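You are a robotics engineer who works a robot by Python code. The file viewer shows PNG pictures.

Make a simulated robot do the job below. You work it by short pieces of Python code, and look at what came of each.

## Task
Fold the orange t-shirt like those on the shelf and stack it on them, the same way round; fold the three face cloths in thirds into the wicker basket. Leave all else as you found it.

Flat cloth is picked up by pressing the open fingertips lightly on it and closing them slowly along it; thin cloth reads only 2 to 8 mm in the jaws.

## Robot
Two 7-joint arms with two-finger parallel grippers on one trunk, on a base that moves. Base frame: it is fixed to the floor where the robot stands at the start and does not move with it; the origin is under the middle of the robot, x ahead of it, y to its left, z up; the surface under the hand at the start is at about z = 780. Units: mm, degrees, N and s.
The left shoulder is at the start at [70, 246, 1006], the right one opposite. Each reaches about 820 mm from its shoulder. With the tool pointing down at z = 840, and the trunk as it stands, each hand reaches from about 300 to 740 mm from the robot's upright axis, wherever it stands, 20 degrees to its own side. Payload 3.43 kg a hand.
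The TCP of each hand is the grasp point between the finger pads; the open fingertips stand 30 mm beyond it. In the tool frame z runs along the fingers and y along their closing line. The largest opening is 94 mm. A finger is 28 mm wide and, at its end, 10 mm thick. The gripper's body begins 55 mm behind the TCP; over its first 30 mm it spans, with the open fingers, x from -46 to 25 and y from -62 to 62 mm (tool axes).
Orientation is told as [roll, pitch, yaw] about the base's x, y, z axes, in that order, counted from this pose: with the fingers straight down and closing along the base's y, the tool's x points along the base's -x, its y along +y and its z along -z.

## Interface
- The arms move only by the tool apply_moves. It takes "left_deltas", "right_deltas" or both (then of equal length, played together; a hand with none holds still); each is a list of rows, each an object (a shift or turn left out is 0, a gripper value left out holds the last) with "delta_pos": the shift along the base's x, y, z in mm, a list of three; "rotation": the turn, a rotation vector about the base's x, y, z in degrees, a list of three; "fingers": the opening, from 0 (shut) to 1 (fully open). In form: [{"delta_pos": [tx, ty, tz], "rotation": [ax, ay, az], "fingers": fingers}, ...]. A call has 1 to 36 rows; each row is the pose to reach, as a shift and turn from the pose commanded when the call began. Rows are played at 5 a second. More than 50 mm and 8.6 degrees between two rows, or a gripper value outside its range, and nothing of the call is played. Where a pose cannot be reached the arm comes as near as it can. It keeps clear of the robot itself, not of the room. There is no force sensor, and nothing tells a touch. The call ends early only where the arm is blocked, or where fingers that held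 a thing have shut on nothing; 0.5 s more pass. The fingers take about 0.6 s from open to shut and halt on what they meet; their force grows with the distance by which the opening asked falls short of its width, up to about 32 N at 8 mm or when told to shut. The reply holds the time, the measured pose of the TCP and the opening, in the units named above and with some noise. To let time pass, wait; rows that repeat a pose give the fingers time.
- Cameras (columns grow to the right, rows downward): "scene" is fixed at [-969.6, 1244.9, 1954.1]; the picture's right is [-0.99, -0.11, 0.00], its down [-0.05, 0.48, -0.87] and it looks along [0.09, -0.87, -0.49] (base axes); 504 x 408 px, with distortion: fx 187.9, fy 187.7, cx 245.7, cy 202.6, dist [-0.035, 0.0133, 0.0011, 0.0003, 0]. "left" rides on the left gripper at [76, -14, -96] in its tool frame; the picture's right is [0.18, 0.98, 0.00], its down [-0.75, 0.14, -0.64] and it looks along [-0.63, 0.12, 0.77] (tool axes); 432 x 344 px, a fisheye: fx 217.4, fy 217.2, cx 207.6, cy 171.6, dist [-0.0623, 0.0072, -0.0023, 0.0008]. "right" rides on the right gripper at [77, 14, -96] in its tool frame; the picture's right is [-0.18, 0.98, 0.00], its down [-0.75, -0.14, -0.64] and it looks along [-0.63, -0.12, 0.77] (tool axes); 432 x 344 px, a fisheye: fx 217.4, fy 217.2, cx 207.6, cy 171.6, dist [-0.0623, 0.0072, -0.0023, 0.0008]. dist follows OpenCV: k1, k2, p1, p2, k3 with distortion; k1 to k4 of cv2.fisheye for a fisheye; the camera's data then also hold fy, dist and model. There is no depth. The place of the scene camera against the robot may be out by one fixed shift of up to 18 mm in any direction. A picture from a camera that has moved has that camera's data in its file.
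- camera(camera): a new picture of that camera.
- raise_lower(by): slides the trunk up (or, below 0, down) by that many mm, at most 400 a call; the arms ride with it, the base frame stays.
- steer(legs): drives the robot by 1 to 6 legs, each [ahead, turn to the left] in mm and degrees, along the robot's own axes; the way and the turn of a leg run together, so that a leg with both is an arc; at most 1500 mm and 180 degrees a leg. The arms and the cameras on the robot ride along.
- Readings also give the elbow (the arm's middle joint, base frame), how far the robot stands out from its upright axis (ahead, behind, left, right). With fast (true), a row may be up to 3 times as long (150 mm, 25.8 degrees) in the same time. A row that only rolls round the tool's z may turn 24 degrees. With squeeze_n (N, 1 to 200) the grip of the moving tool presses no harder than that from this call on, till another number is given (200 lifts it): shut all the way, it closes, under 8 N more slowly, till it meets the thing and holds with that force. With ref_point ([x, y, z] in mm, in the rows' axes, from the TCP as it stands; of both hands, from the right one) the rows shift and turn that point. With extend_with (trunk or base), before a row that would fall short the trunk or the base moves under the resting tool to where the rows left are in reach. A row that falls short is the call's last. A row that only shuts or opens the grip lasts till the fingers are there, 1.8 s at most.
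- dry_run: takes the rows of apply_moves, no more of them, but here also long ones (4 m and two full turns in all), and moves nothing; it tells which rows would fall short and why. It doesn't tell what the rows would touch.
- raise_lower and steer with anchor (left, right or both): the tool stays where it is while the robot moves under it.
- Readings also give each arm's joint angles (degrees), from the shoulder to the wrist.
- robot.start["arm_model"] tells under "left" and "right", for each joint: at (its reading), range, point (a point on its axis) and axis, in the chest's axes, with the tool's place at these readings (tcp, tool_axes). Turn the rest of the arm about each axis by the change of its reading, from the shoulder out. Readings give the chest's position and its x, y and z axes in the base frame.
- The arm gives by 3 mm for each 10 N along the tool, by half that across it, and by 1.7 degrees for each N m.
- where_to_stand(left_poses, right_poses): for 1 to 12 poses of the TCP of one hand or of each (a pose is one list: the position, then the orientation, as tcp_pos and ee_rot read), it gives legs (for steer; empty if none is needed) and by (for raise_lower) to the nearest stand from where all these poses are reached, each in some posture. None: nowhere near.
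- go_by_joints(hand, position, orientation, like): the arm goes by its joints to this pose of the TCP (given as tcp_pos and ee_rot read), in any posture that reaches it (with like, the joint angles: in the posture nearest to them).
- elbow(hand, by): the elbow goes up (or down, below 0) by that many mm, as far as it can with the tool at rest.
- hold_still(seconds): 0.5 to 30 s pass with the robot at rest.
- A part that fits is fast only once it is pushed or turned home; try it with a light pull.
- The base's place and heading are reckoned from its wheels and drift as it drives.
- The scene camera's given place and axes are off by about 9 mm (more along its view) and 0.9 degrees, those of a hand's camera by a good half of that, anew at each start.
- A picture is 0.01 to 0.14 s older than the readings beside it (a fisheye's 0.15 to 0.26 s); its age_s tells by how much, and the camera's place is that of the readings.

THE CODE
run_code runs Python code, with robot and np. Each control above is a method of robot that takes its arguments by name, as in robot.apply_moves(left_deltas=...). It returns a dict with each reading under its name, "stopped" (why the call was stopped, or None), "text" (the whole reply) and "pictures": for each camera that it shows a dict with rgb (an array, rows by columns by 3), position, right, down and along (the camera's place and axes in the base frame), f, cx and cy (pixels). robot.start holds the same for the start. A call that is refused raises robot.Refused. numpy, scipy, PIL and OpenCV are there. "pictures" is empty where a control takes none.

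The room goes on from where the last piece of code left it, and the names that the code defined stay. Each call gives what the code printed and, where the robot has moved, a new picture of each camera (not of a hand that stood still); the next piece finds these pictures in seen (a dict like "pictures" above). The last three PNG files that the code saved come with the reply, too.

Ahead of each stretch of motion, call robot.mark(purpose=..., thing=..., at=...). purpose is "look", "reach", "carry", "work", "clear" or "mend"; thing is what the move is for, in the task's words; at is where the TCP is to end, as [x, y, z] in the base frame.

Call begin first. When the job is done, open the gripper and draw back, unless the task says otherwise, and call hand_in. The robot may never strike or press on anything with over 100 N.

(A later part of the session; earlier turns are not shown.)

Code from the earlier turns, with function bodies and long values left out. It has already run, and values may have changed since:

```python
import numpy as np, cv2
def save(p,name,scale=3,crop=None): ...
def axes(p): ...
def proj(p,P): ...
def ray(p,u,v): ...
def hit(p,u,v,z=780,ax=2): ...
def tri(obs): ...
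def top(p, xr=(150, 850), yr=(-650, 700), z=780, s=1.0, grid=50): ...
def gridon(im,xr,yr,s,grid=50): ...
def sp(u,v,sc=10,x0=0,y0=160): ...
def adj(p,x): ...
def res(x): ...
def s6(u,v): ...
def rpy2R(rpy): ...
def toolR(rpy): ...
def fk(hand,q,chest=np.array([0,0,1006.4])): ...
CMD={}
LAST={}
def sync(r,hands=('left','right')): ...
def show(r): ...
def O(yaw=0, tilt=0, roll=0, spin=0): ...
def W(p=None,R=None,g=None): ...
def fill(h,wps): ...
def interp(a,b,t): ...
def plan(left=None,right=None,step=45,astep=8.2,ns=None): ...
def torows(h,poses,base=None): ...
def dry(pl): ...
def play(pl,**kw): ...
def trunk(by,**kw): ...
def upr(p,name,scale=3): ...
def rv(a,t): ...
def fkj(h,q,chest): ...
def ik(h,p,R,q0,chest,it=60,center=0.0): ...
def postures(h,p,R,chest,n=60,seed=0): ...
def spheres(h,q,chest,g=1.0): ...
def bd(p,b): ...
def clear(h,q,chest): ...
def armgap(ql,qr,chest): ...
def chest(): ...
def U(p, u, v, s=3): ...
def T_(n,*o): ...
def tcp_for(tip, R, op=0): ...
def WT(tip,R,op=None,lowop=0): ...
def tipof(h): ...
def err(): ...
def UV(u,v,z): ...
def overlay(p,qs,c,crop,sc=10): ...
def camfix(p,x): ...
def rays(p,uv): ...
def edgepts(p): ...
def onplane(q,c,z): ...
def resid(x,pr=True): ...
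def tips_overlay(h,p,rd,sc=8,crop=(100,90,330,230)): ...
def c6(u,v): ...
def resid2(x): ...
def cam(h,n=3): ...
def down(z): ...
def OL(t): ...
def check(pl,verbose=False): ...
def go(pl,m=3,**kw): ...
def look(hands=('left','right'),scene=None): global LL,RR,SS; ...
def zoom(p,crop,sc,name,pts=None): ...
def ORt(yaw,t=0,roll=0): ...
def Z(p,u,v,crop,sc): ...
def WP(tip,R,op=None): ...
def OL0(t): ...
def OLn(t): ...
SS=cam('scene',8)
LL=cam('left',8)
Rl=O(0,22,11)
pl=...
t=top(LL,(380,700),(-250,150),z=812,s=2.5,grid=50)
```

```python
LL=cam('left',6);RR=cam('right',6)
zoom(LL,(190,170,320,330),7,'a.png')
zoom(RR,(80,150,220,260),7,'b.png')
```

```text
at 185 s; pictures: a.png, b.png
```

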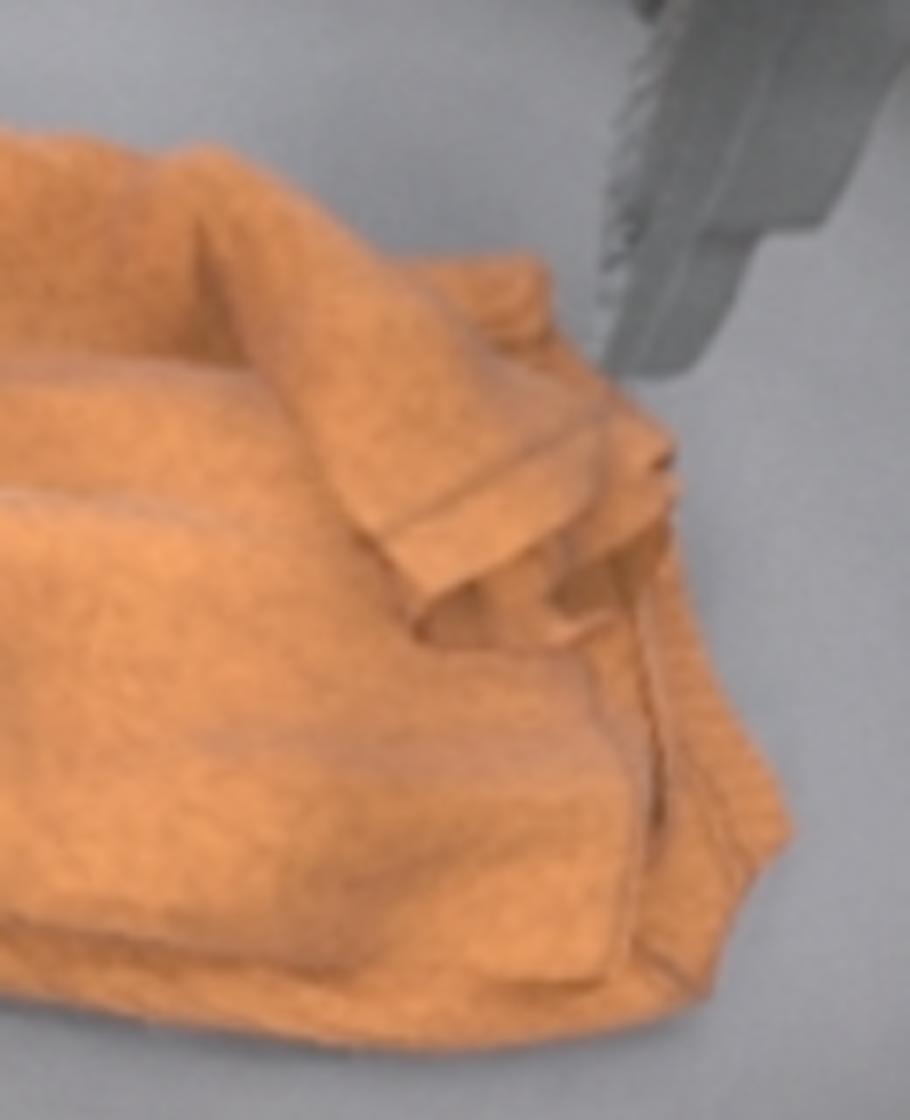

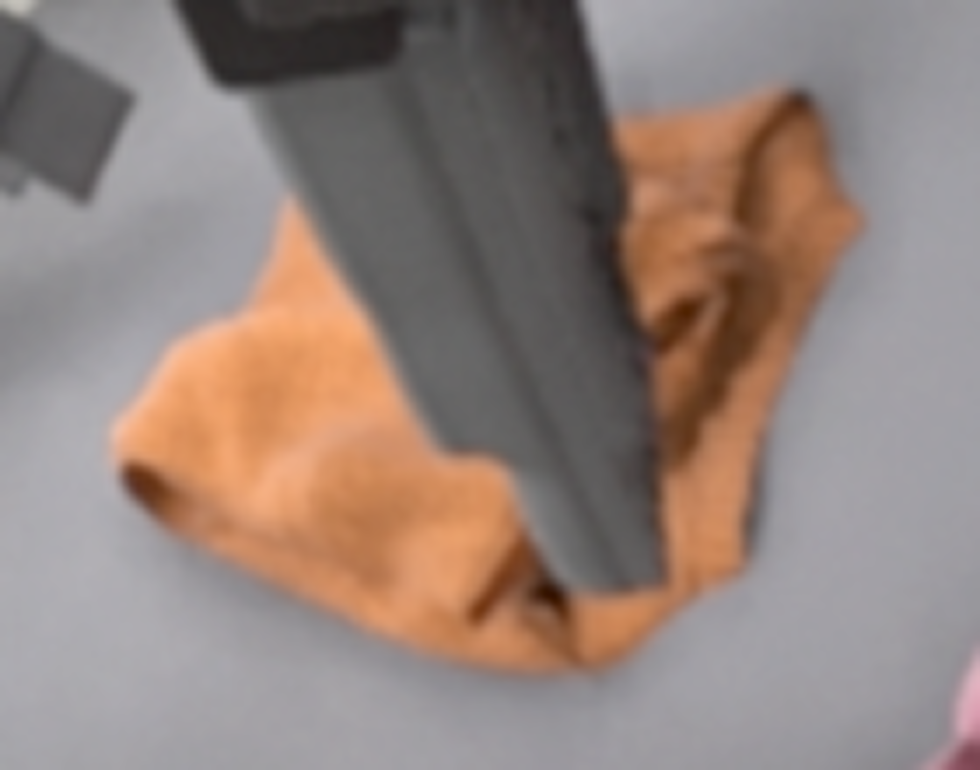

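```python
def edge_wp(xy,u,t,o,Rf,dz=0,g=None,z0=780.):
    # inner pad edge at xy on cloth of thickness t; outer finger on the table, u = outward direction
    lean=np.degrees(np.arcsin(t/(o+10.)));u=np.array([u[0],u[1],0.]);u/=np.linalg.norm(u)
    od=u*np.cos(np.radians(lean))-np.array([0,0,1])*np.sin(np.radians(lean))
    from scipy.spatial.transform import Rotation as Ro
    R=Ro.from_rotvec(np.cross([0,0,1.],u)*np.radians(lean))*Rf
    tip=np.array([xy[0],xy[1],z0+t+dz])+od*o/2
    return WP(tip,R,o if g is None else g)
w=edge_wp((528,20),(0,1),14,52,O());print(w['p'],w['R'].as_euler('xyz',degrees=True), O(roll=-13).as_euler('xyz',degrees=True))
pl=plan(left=[WP((521,48,848),O(tilt=13,roll=-18),56)])
print(check(pl));dry(pl)
robot.mark(purpose='reach',thing='orange t-shirt',at=[528,52,816])
go(pl)
look(('left','right'))
save(top(LL,(400,680),(-170,150),z=805,s=2.5,grid=50),'t.png',1)
```

```text
[528.          52.10267036 817.35419781] [-13.05030494   0.           0.        ] [-13.   0.   0.]
left min clear (18, 'wrist', 'shelf1', 1) end q [107.  39.  80. 105. -58. -78.  85.] elbow [ 304.  406. 1057.]
arm gap (238, 'body', 'body', 0)
18
dry 3 rows: every row is in reach
left min clear (18, 'wrist', 'shelf1', 1) end q [107.  39.  80. 105. -58. -78.  85.] elbow [ 304.  406. 1057.]
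arm gap (238, 'body', 'body', 0)
dry 3 rows: every row is in reach
t 186.7 stopped None chest [-0.0, -0.3, 989.7] base [-0.6, -2.3, 0.0]
  left [514.3, 56.8, 874.7] [-18.3, -13.2, -0.2] open 55.9 q [104.7, 39.4, 83.1, 105.1, -59.7, -79.6, 86.0] el [305.0, 407.0, 1048.0]
  right [430.6, -311.1, 962.3] [18.4, -8.1, 24.9] open 80.2 q [152.5, 73.3, 45.0, 108.6, -17.4, -110.0, 41.4] el [136.0, -518.0, 1072.0]
  ["left joints allow a turn about the tool's z of: [270.0, -170.0]"]
left meas-cmd [-0.3 -0.5 -1.1] tip [520.8  47.4 847. ] open 55.9
right meas-cmd [ 0.3 -1.  -1. ] tip [ 430.3 -300.8  934.1] open 80.2
at 187 s; pictures: scene, left, h.png, t.png
```

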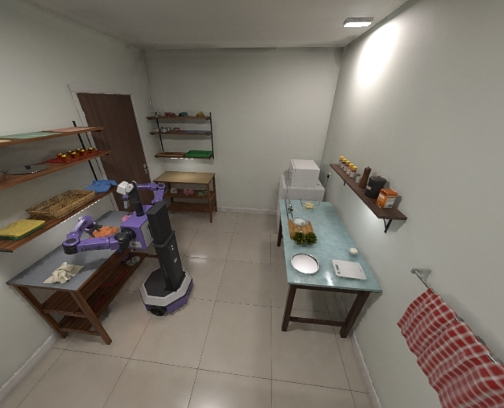

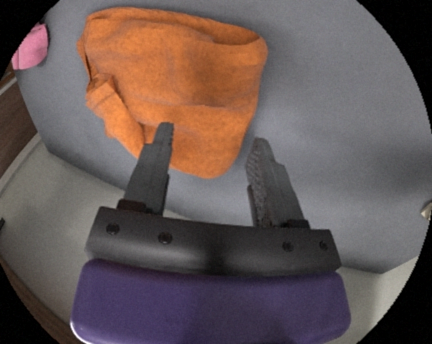

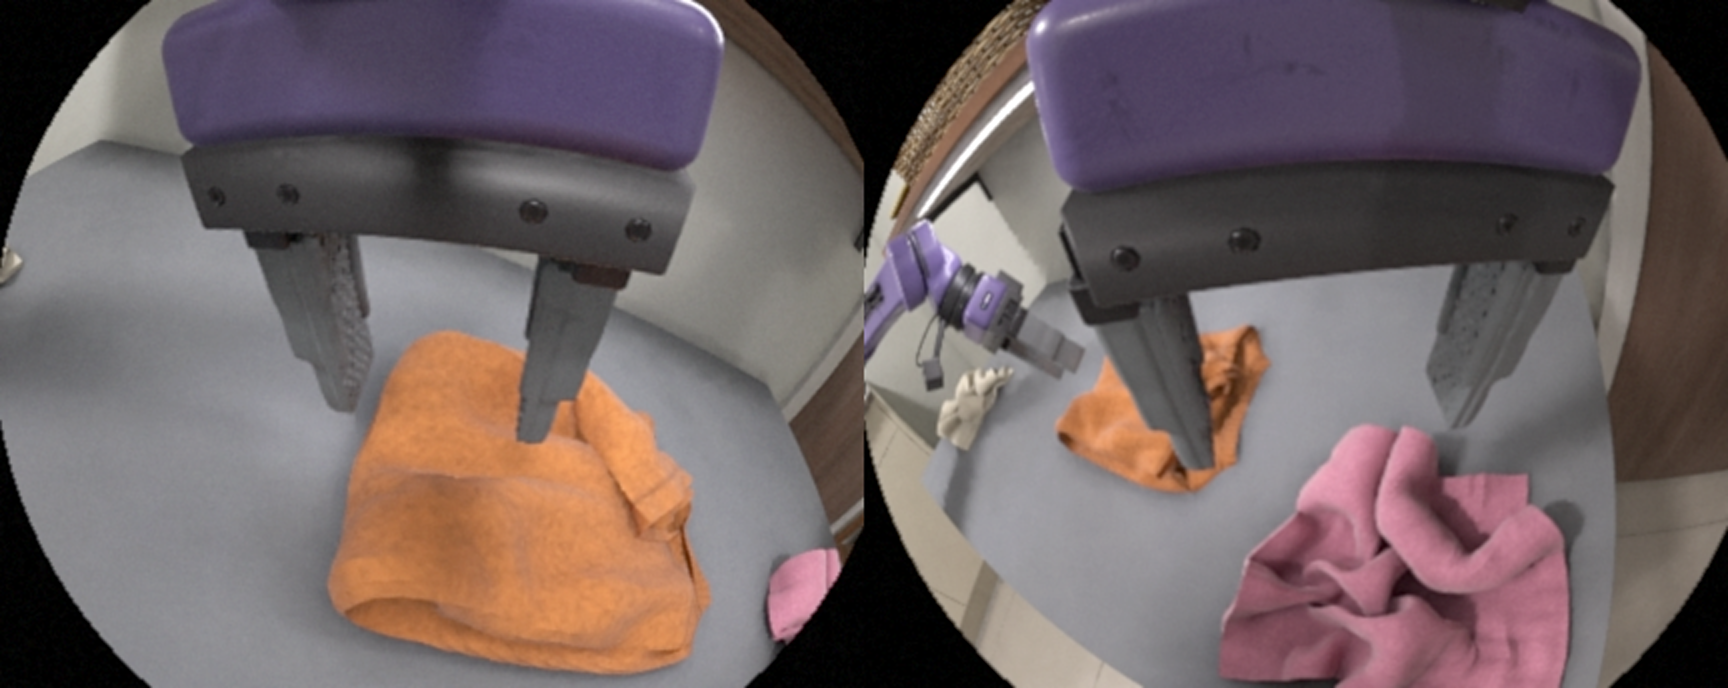

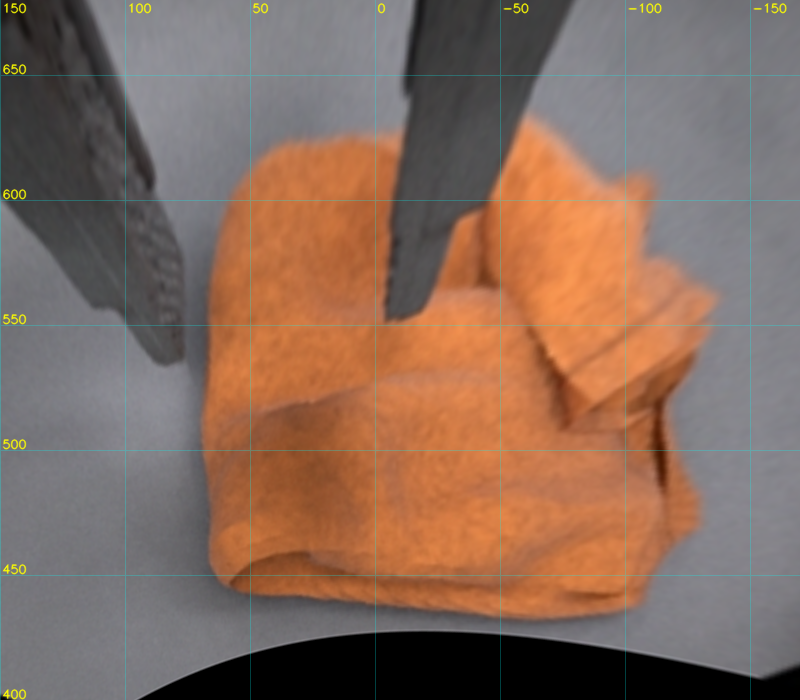

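```python
xy=(530,21)
ws=[edge_wp(xy,(0,1),16,55,O(tilt=4),dz=20),edge_wp(xy,(0,1),14,55,O(),dz=0.5)]
for o in (48,41,34,28,23,18): ws.append(edge_wp(xy,(0,1),14,o,O(),dz=0.5))
pl=plan(left=ws)
print(len(pl['left']))
robot.mark(purpose='reach',thing='orange t-shirt',at=[float(v) for v in ws[-1]['p'].round()])
go(pl)
look(('left','right'))
```

```text
9
left min clear (15, 'wrist', 'shelf1', 0) end q [ 97.  37.  80.  93. -46. -70.  69.] elbow [ 318.  397. 1015.]
arm gap (294, 'body', 'body', 0)
dry 9 rows: every row is in reach
t 189.0 stopped None chest [0.1, -0.1, 990.8] base [-0.6, -2.3, 0.0]
  left [530.3, 44.2, 815.4] [-30.2, -0.1, 0.0] open 17.3 q [91.4, 37.6, 86.5, 93.4, -50.0, -74.0, 71.4] el [317.0, 399.0, 995.0]
  right [430.6, -310.9, 962.4] [18.3, -8.1, 25.0] open 80.2 q [152.4, 73.4, 44.9, 108.7, -17.6, -109.9, 41.3] el [136.0, -518.0, 1072.0]
  ["left joints allow a turn about the tool's z of: [260.0, -170.0]"]
left meas-cmd [ 0.3  0.4 -0.6] tip [530.3  29.1 789.5] open 17.3
right meas-cmd [ 0.3 -0.8 -0.9] tip [ 430.3 -300.7  934.2] open 80.2
at 189 s; pictures: scene, left, h.png
```

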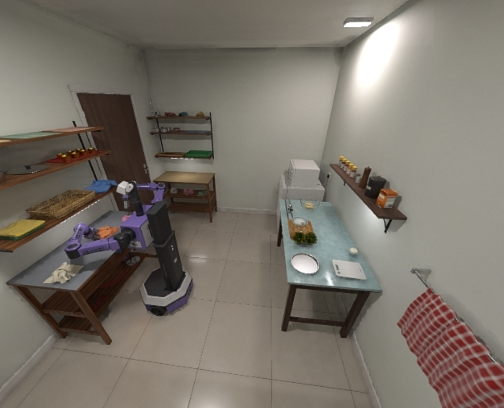

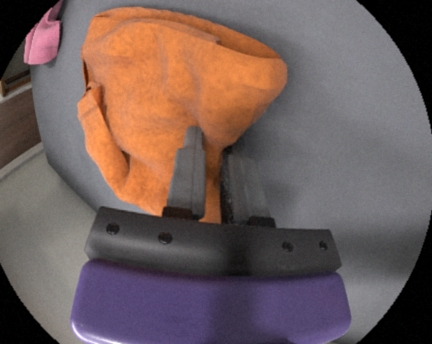

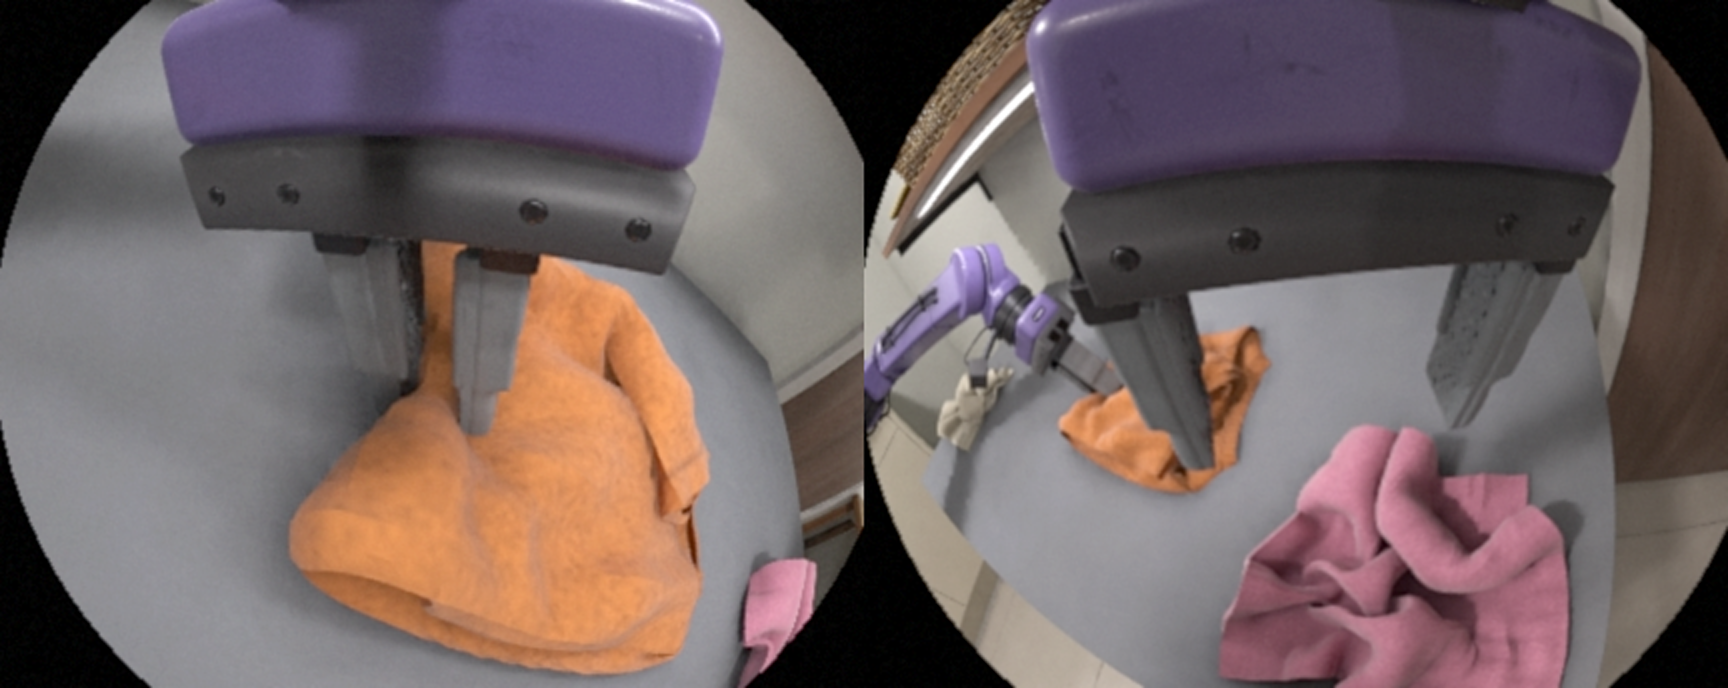

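```python
LL=cam('left',6)
T=toolR(LAST['left_ee_rot']) if False else None
zoom(LL,(160,100,280,250),8,'a.png')
save(top(LL,(400,680),(-170,150),z=800,s=2.5,grid=50),'t.png',1)
```

```text
at 189 s; pictures: a.png, t.png
```

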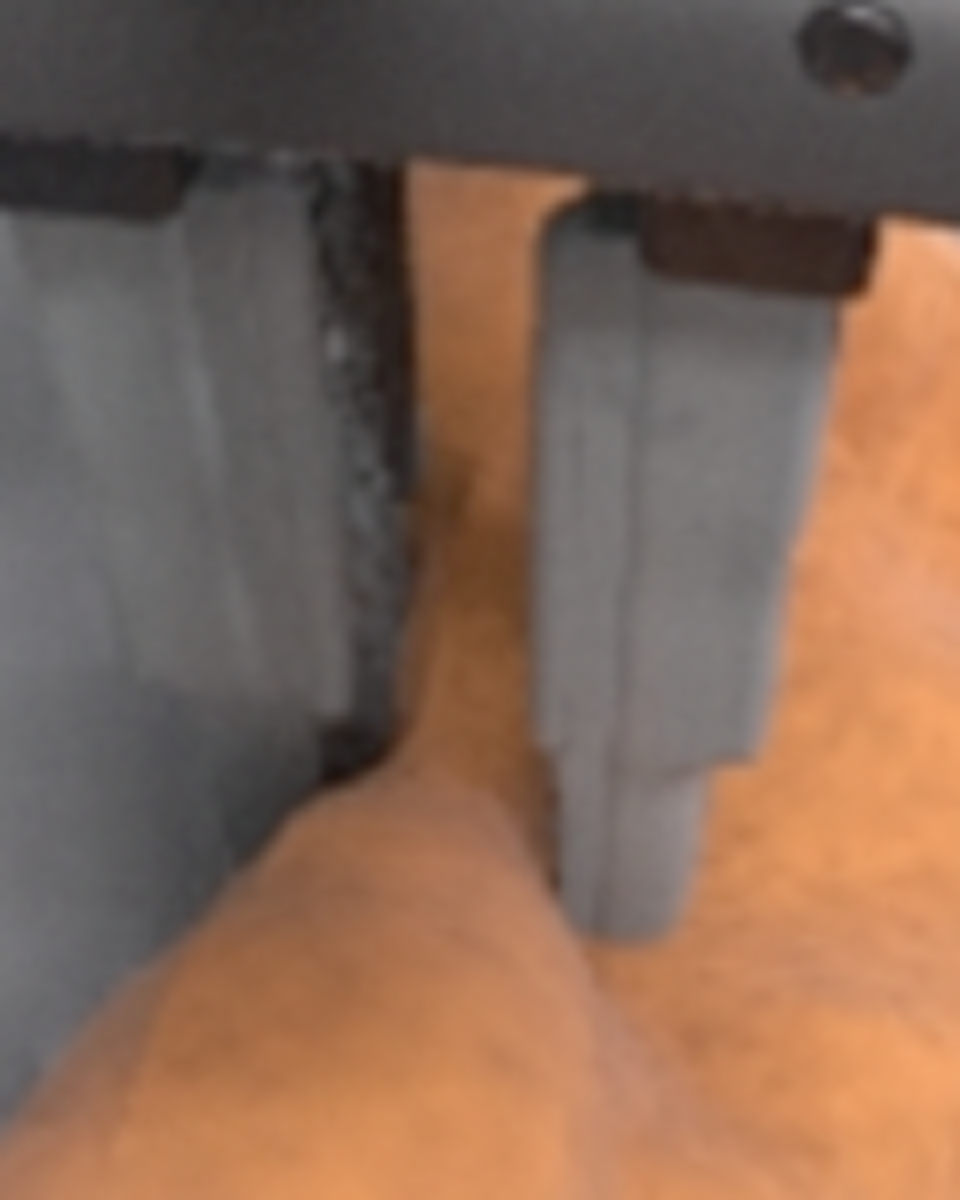

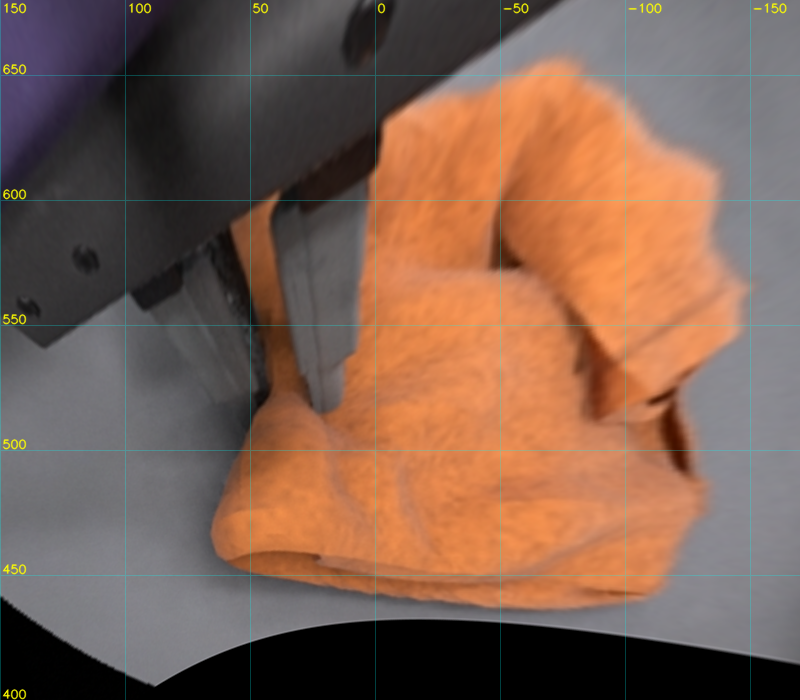

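```python
w=edge_wp((530,21),(0,1),11.5,13,O(),dz=0.5)
w2=dict(w);w2['g']=0.
pl=plan(left=[w,w2])
go(pl)
LL=cam('left',6)
zoom(LL,(130,100,330,330),5,'a.png')
```

```text
left min clear (52, 'body', 'table', 0) end q [ 93.  37.  84.  93. -49. -73.  71.] elbow [ 319.  397. 1001.]
arm gap (317, 'body', 'body', 0)
dry 2 rows: every row is in reach
t 194.3 stopped None chest [0.0, 0.1, 990.8] base [-0.6, -2.3, 0.0]
  left [530.3, 41.6, 815.0] [-30.2, -0.2, 0.0] open 7.3 q [91.5, 37.2, 86.3, 93.3, -50.2, -73.6, 71.6] el [318.0, 398.0, 995.0]
  right [430.6, -310.7, 962.5] [18.3, -8.1, 25.0] open 80.2 q [152.4, 73.3, 44.9, 108.7, -17.6, -109.9, 41.3] el [136.0, -518.0, 1072.0]
  ["left joints allow a turn about the tool's z of: [260.0, -170.0]"]
left meas-cmd [ 0.3 -0.   0.3] tip [530.4  26.5 789.1] open 7.3
right meas-cmd [ 0.3 -0.6 -0.8] tip [ 430.3 -300.5  934.3] open 80.2
at 195 s; pictures: scene, left, a.png
```

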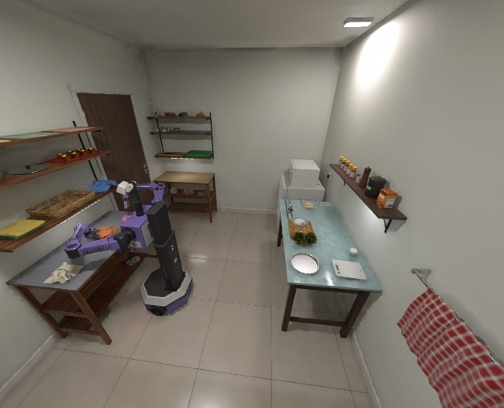

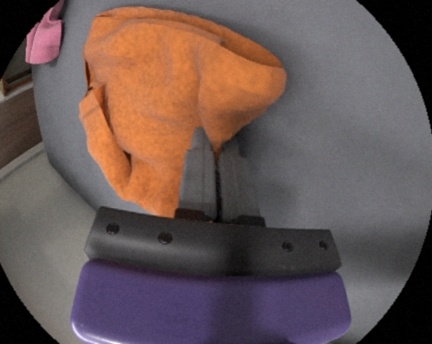

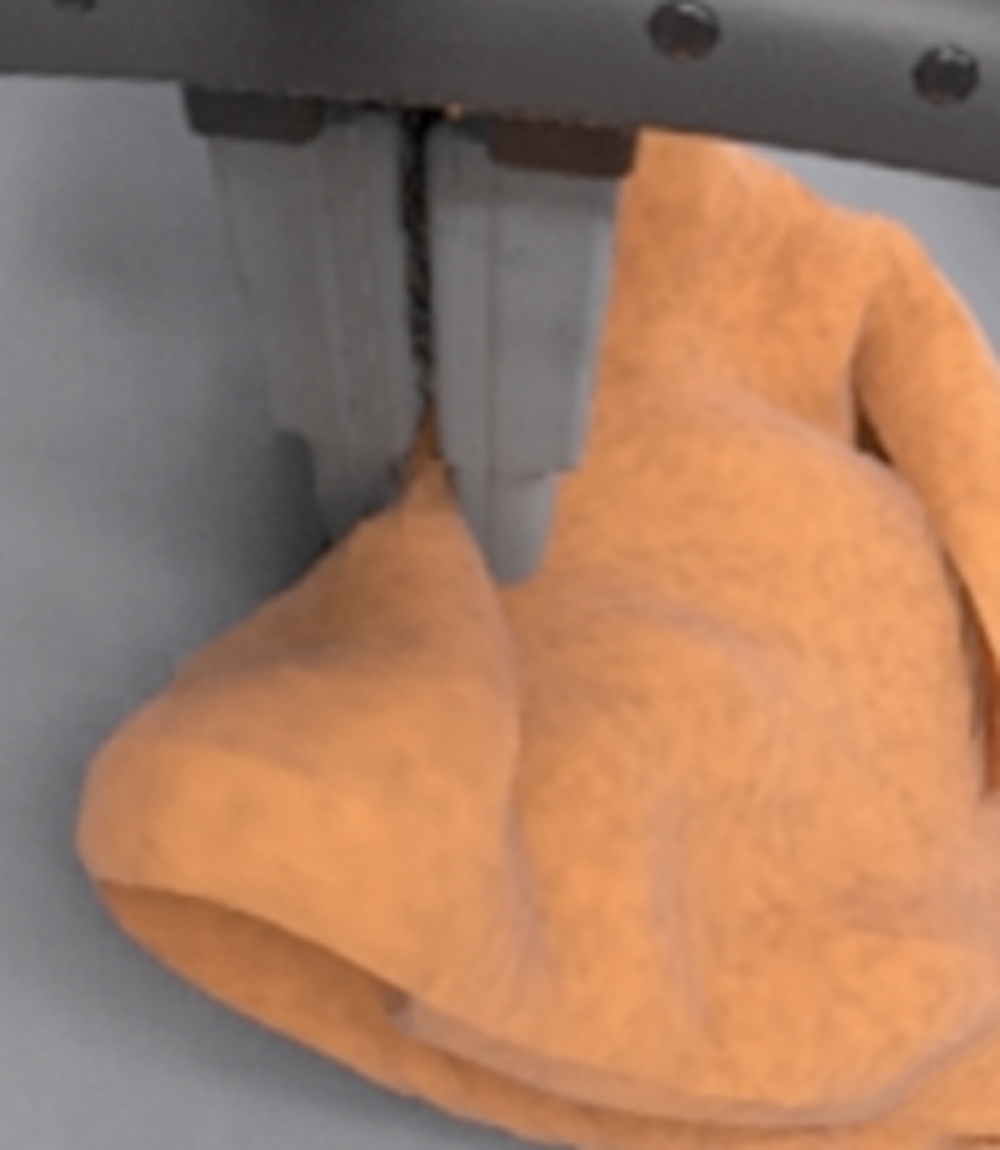

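```python
pl=plan(left=[WP((515,27,835),O(tilt=3,roll=-30)),WP((480,27,915),O(tilt=3,roll=-22))],step=25)
robot.mark(purpose='carry',thing='orange t-shirt',at=[480,38,943])
go(pl)
look(('left','right'),scene=(30,180,150,290))
```

```text
left min clear (-4, 'wrist', 'shelf1', 3) end q [114.  37.  82. 102. -37. -86.  87.] elbow [ 298.  397. 1090.]
arm gap (261, 'body', 'body', 5)
dry 6 rows: every row is in reach
Traceback (most recent call last):
  File "code84", line 3, in <module>
    go(pl)
    ~~^^^^
  File "code26", line 18, in go
    if c<m or not d: raise RuntimeError('not played: clearance %s, dry %s'%(c,d))
                     ^^^^^^^^^^^^^^^^^^^^^^^^^^^^^^^^^^^^^^^^^^^^^^^^^^^^^^^^^^^^
RuntimeError: not played: clearance -4, dry True
at 195 s; pictures: scene
```

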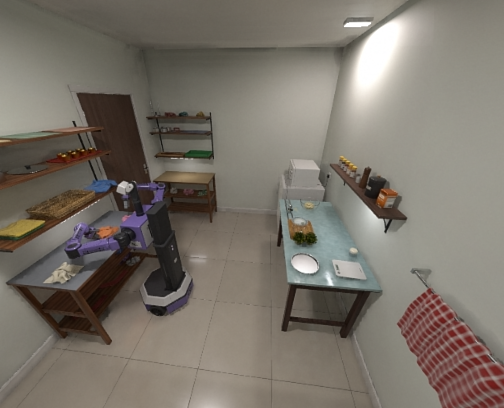

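```python
pl=plan(left=[WP((510,27,835),O(tilt=4,roll=-32)),WP((468,27,915),O(tilt=5,roll=-26))],step=25)
robot.mark(purpose='carry',thing='orange t-shirt',at=[466,40,942])
go(pl,m=8)
look(('left','right'),scene=(30,180,150,290))
```

```text
left min clear (10, 'wrist', 'shelf1', 4) end q [114.  41.  83. 108. -41. -80.  86.] elbow [ 288.  416. 1083.]
arm gap (268, 'body', 'body', 6)
dry 7 rows: every row is in reach
t 196.6 stopped None chest [0.3, -0.0, 990.0] base [-0.6, -2.3, 0.0]
  left [465.7, 40.0, 940.6] [-26.3, -4.7, 0.0] open 7.0 q [109.3, 41.8, 88.0, 107.6, -42.4, -83.0, 88.4] el [293.0, 417.0, 1067.0]
  right [430.8, -310.8, 962.4] [18.3, -8.0, 25.0] open 80.2 q [152.5, 73.3, 45.0, 108.6, -17.4, -110.0, 41.4] el [136.0, -518.0, 1072.0]
  ["left joints allow a turn about the tool's z of: [300.0, -160.0]"]
left meas-cmd [ 0.1 -0.2 -1.3] tip [467.9  26.7 913.8] open 7.0
right meas-cmd [ 0.5 -0.7 -0.9] tip [ 430.4 -300.6  934.2] open 80.2
at 197 s; pictures: scene, left, h.png, s.png
```

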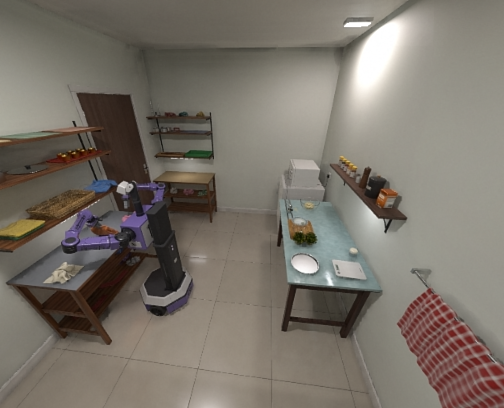

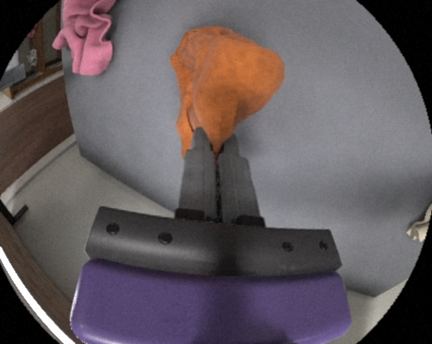

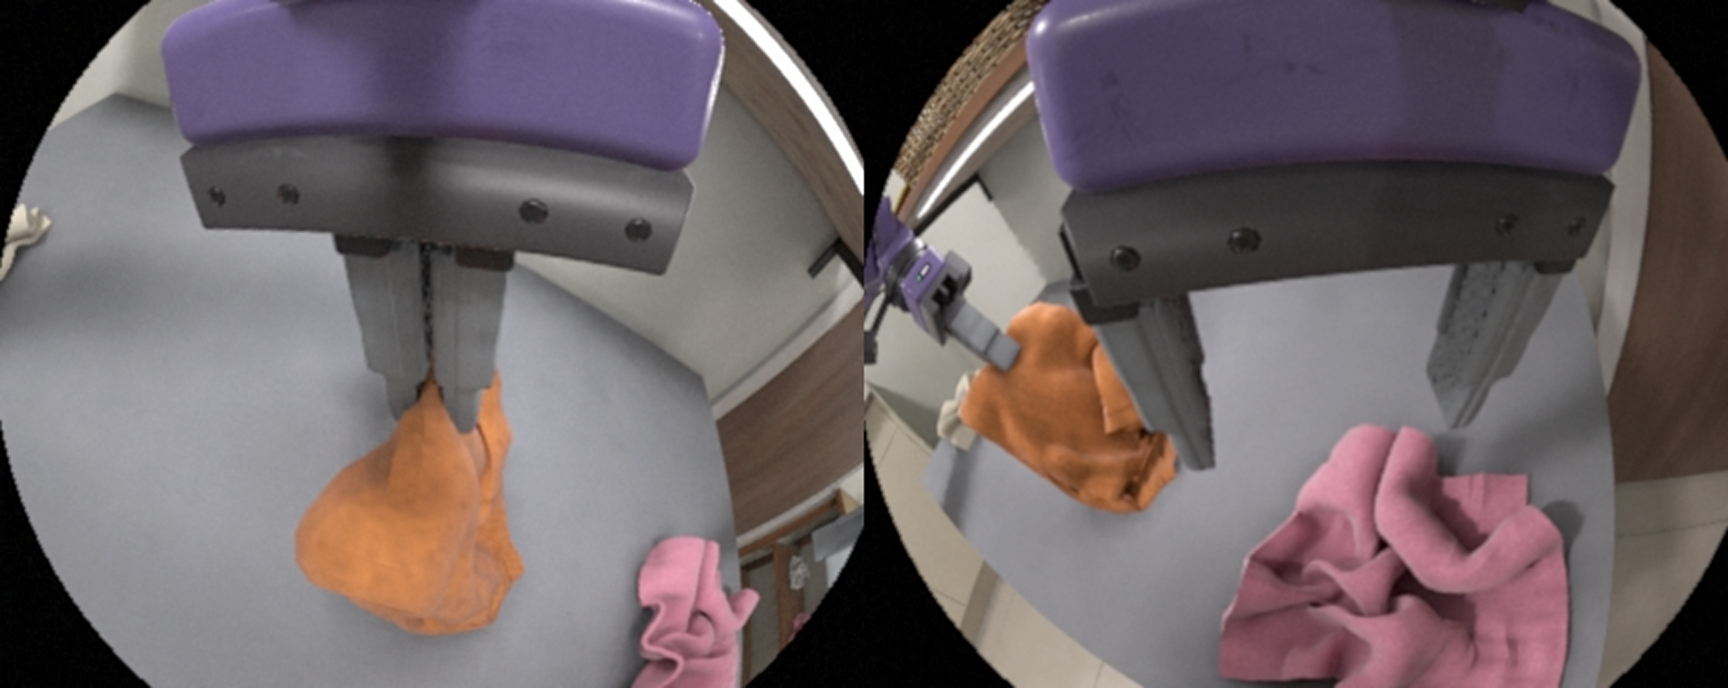

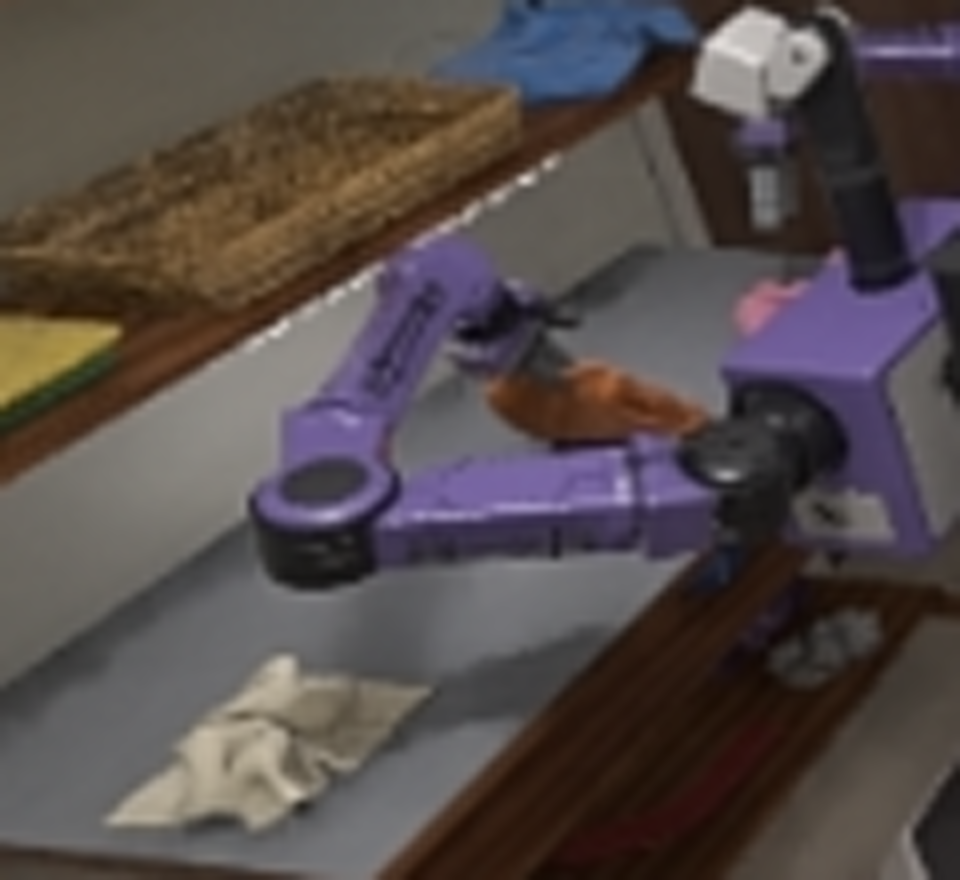

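```python
def trunk_check(by,qs=None):
    out=[]
    for h in('left','right'):
        q=np.array(LAST[h+'_joint angles']) if qs is None else qs[h]
        c=chest();m=[]
        for dz in np.linspace(0,by,15):
            c2=np.array(c,float).copy();c2[2]+=dz
            m.append(clear(h,q,c2)+(round(dz),))
        out.append(min(m));print(h,min(m))
    return min(out)[0]
print(chest())
pl=plan(left=[WP((440,27,975),O(tilt=2,roll=-16))],step=30)
print(check(pl));dry(pl)
qL,ok=ik('left',pl['left'][-1]['p'],pl['left'][-1]['R'],np.array(LAST['left_joint angles']),chest(),center=0.1)
trunk_check(265,{'left':qL,'right':np.array(LAST['right_joint angles'])})
```

```text
[ 3.0e-01 -0.0e+00  9.9e+02]
left min clear (31, 'wrist', 'shelf1', 0) end q [124.  34.  84. 102. -26. -98.  98.] elbow [ 285.  384. 1130.]
arm gap (251, 'body', 'body', 2)
31
dry 3 rows: every row is in reach
left (45, 'wrist', 'shelf2', 265)
right (37, 'body', 'shelf1', 57)
at 197 s; pictures: scene
```

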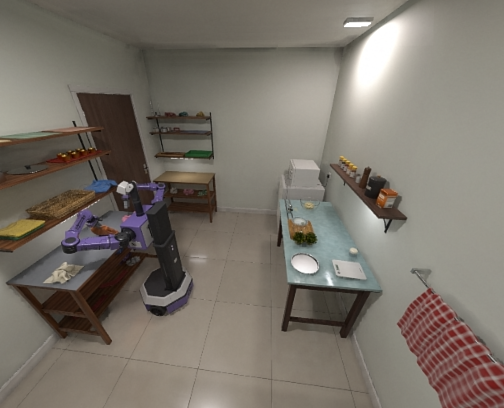

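```python
pl=plan(left=[WP((422,27,985),O(tilt=2,roll=-16))],step=30)
robot.mark(purpose='carry',thing='orange t-shirt',at=[421,35,1014])
go(pl,m=8)
look(('left','right'),scene=(30,180,150,290))
zoom(RR,(0,100,200,300),5,'a.png')
```

```text
left min clear (37, 'wrist', 'shelf1', 0) end q [126.  35.  85. 104. -24. -98. 100.] elbow [ 278.  388. 1136.]
arm gap (252, 'body', 'body', 2)
dry 3 rows: every row is in reach
t 198.5 stopped None chest [0.3, 0.0, 991.3] base [-0.6, -2.3, 0.0]
  left [421.1, 34.9, 1013.0] [-16.4, -2.2, -0.1] open 7.0 q [122.3, 35.5, 88.2, 104.6, -25.9, -100.2, 101.8] el [284.0, 390.0, 1126.0]
  right [430.8, -310.8, 962.3] [18.3, -8.0, 25.0] open 80.2 q [152.4, 73.4, 44.9, 108.8, -17.7, -109.8, 41.3] el [136.0, -518.0, 1073.0]
  ["left joints allow a turn about the tool's z of: [320.0, -120.0]"]
left meas-cmd [ 0.1 -0.4 -0.8] tip [422.2  26.4 984.2] open 7.0
right meas-cmd [ 0.5 -0.7 -1. ] tip [ 430.4 -300.6  934.1] open 80.2
at 200 s; pictures: scene, left, h.png, s.png, a.png
```

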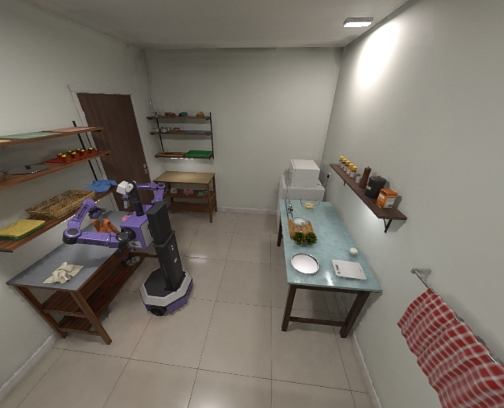

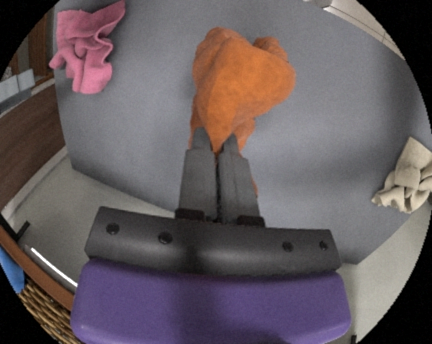

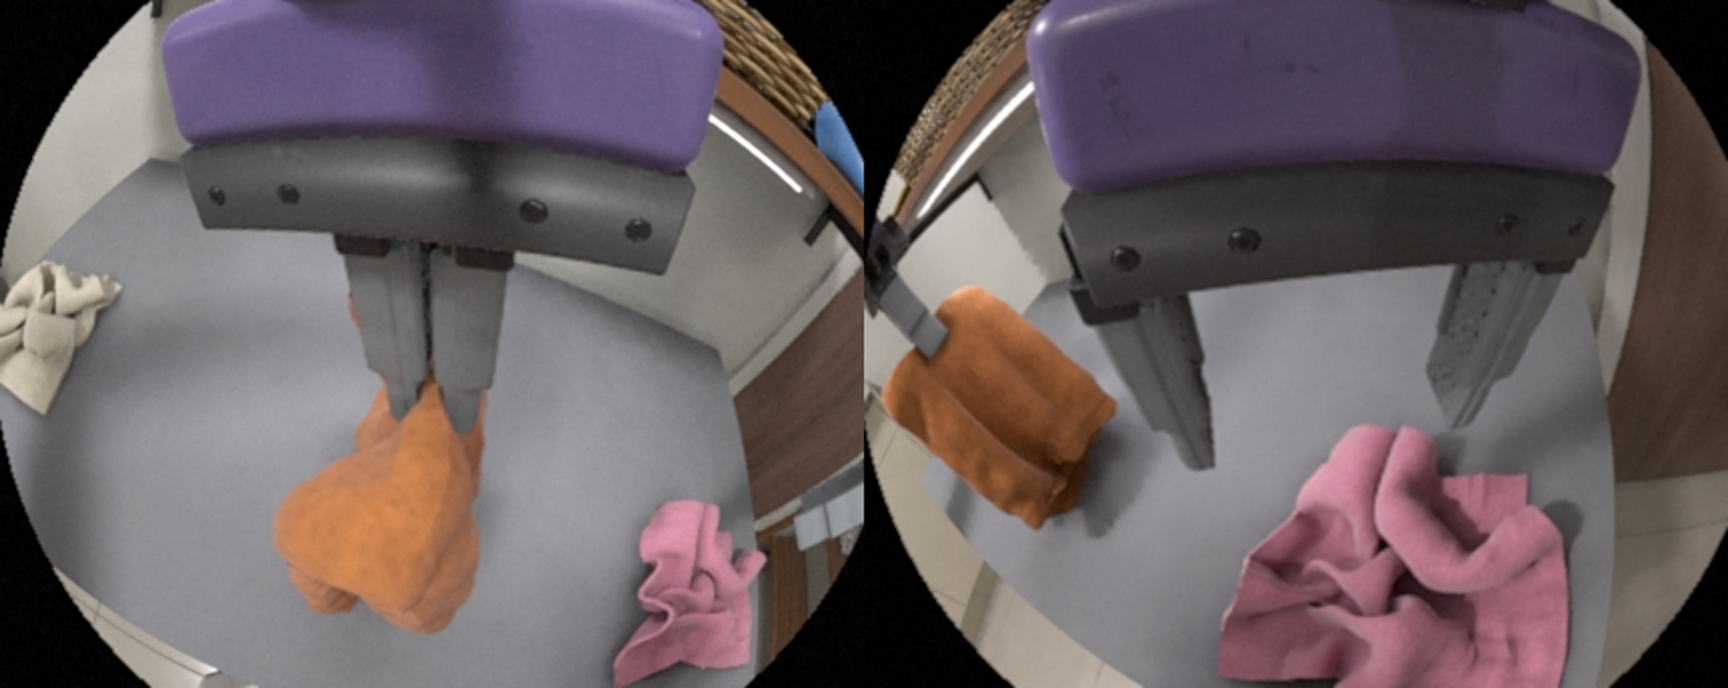

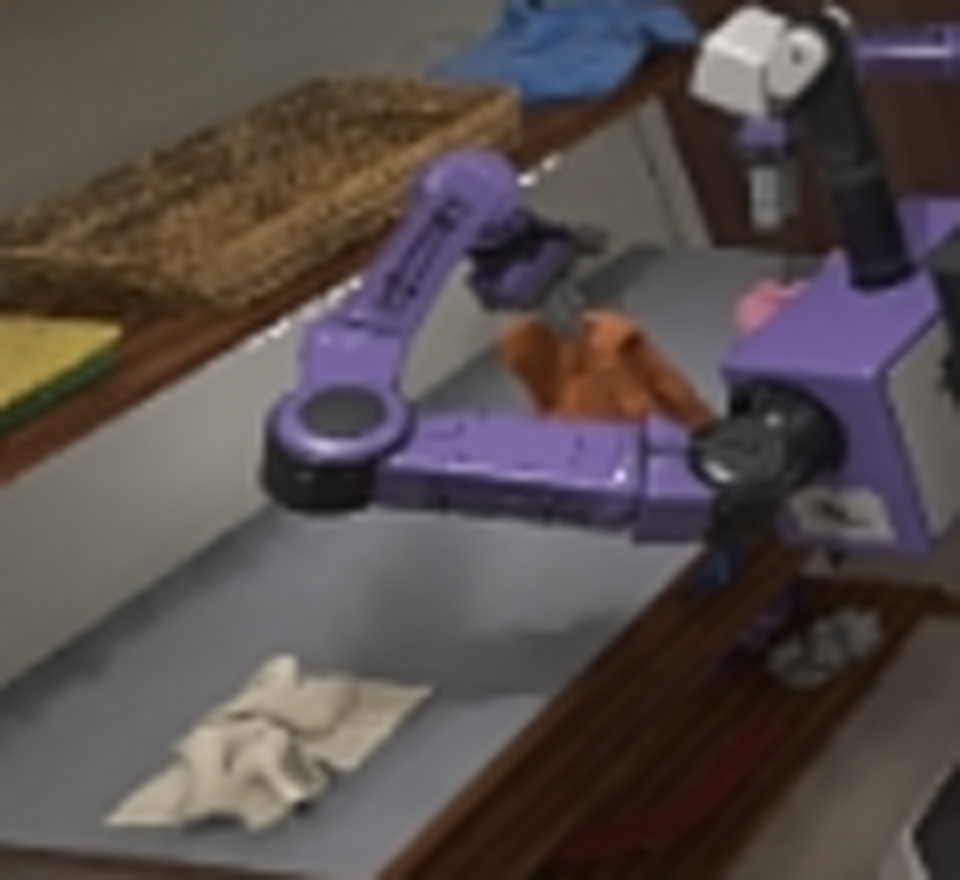

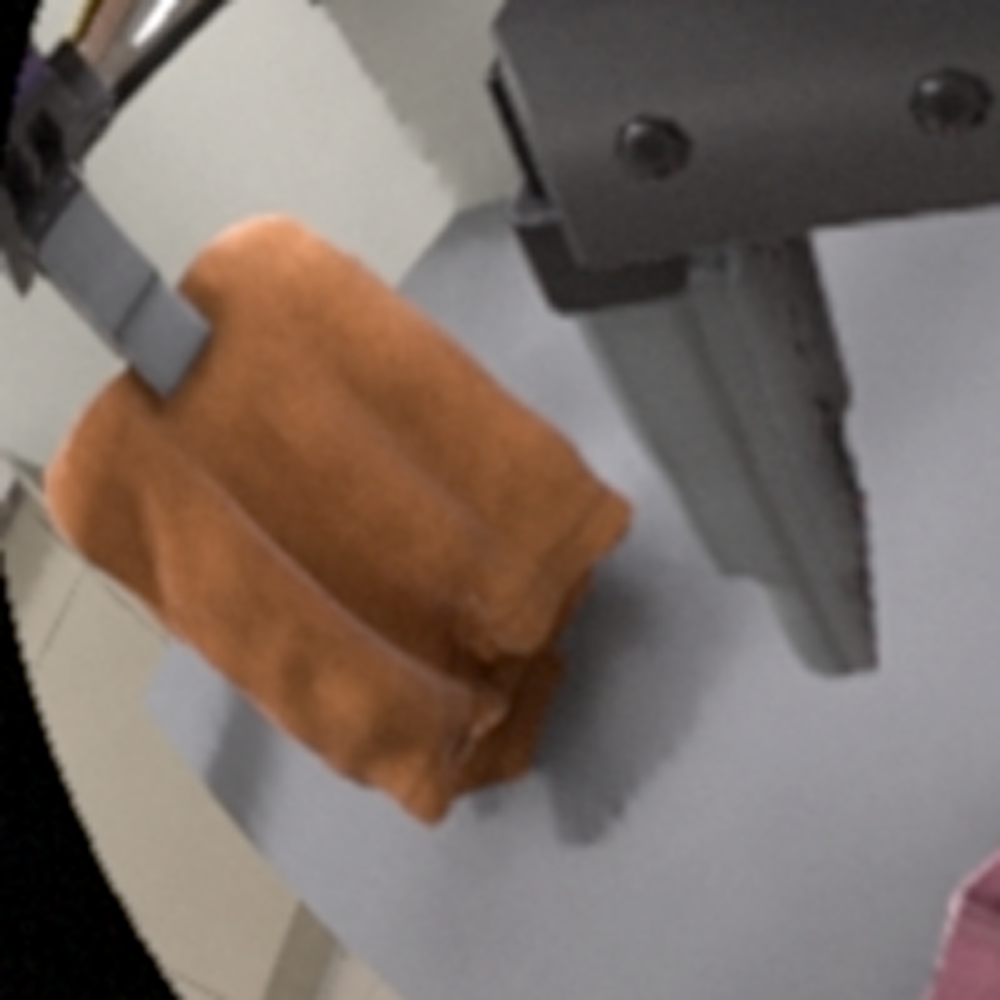

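```python
def plane_view(p,origin,ex,ey,ur,vr,s=2.5,grid=50):
    # picture of plane origin+u*ex+v*ey ; u to the right, v up
    us=np.arange(ur[0],ur[1],1/s);vs=np.arange(vr[1],vr[0],-1/s)
    UU,VV=np.meshgrid(us,vs)
    P=np.array(origin,float)+UU[...,None]*np.array(ex,float)+VV[...,None]*np.array(ey,float)
    uv=proj(p,P.reshape(-1,3)).reshape(P.shape[0],P.shape[1],2).astype(np.float32)
    im=cv2.remap(p['rgb'],uv[...,0],uv[...,1],cv2.INTER_CUBIC)
    im=np.ascontiguousarray(np.clip(255*(im/255.)**0.75,0,255).astype(np.uint8))
    for u in np.arange(np.ceil(ur[0]/grid)*grid,ur[1],grid):
        c=int((u-ur[0])*s);cv2.line(im,(c,0),(c,im.shape[0]),(0,255,255),1);cv2.putText(im,str(int(u)),(c+2,12),0,0.4,(255,255,0),1,cv2.LINE_AA)
    for v in np.arange(np.ceil(vr[0]/grid)*grid,vr[1],grid):
        c=int((vr[1]-v)*s);cv2.line(im,(0,c),(im.shape[1],c),(0,255,255),1);cv2.putText(im,str(int(v)),(2,c-2),0,0.4,(255,255,0),1,cv2.LINE_AA)
    return im
save(plane_view(RR,(0,15,0),(1,0,0),(0,0,1),(280,580),(720,1050)),'t.png',1)
LL=cam('left',6);zoom(LL,(110,130,290,330),5,'a.png')
SS=cam('scene',6);save(SS,'s.png',14,(80,205,135,255))
print(RR['position'],LL['position'])
```

```text
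[ 357.89952508 -356.01536518 1050.43692176] [ 334.16666756   45.94991908 1111.97999735]
at 200 s; pictures: t.png, a.png, s.png
```

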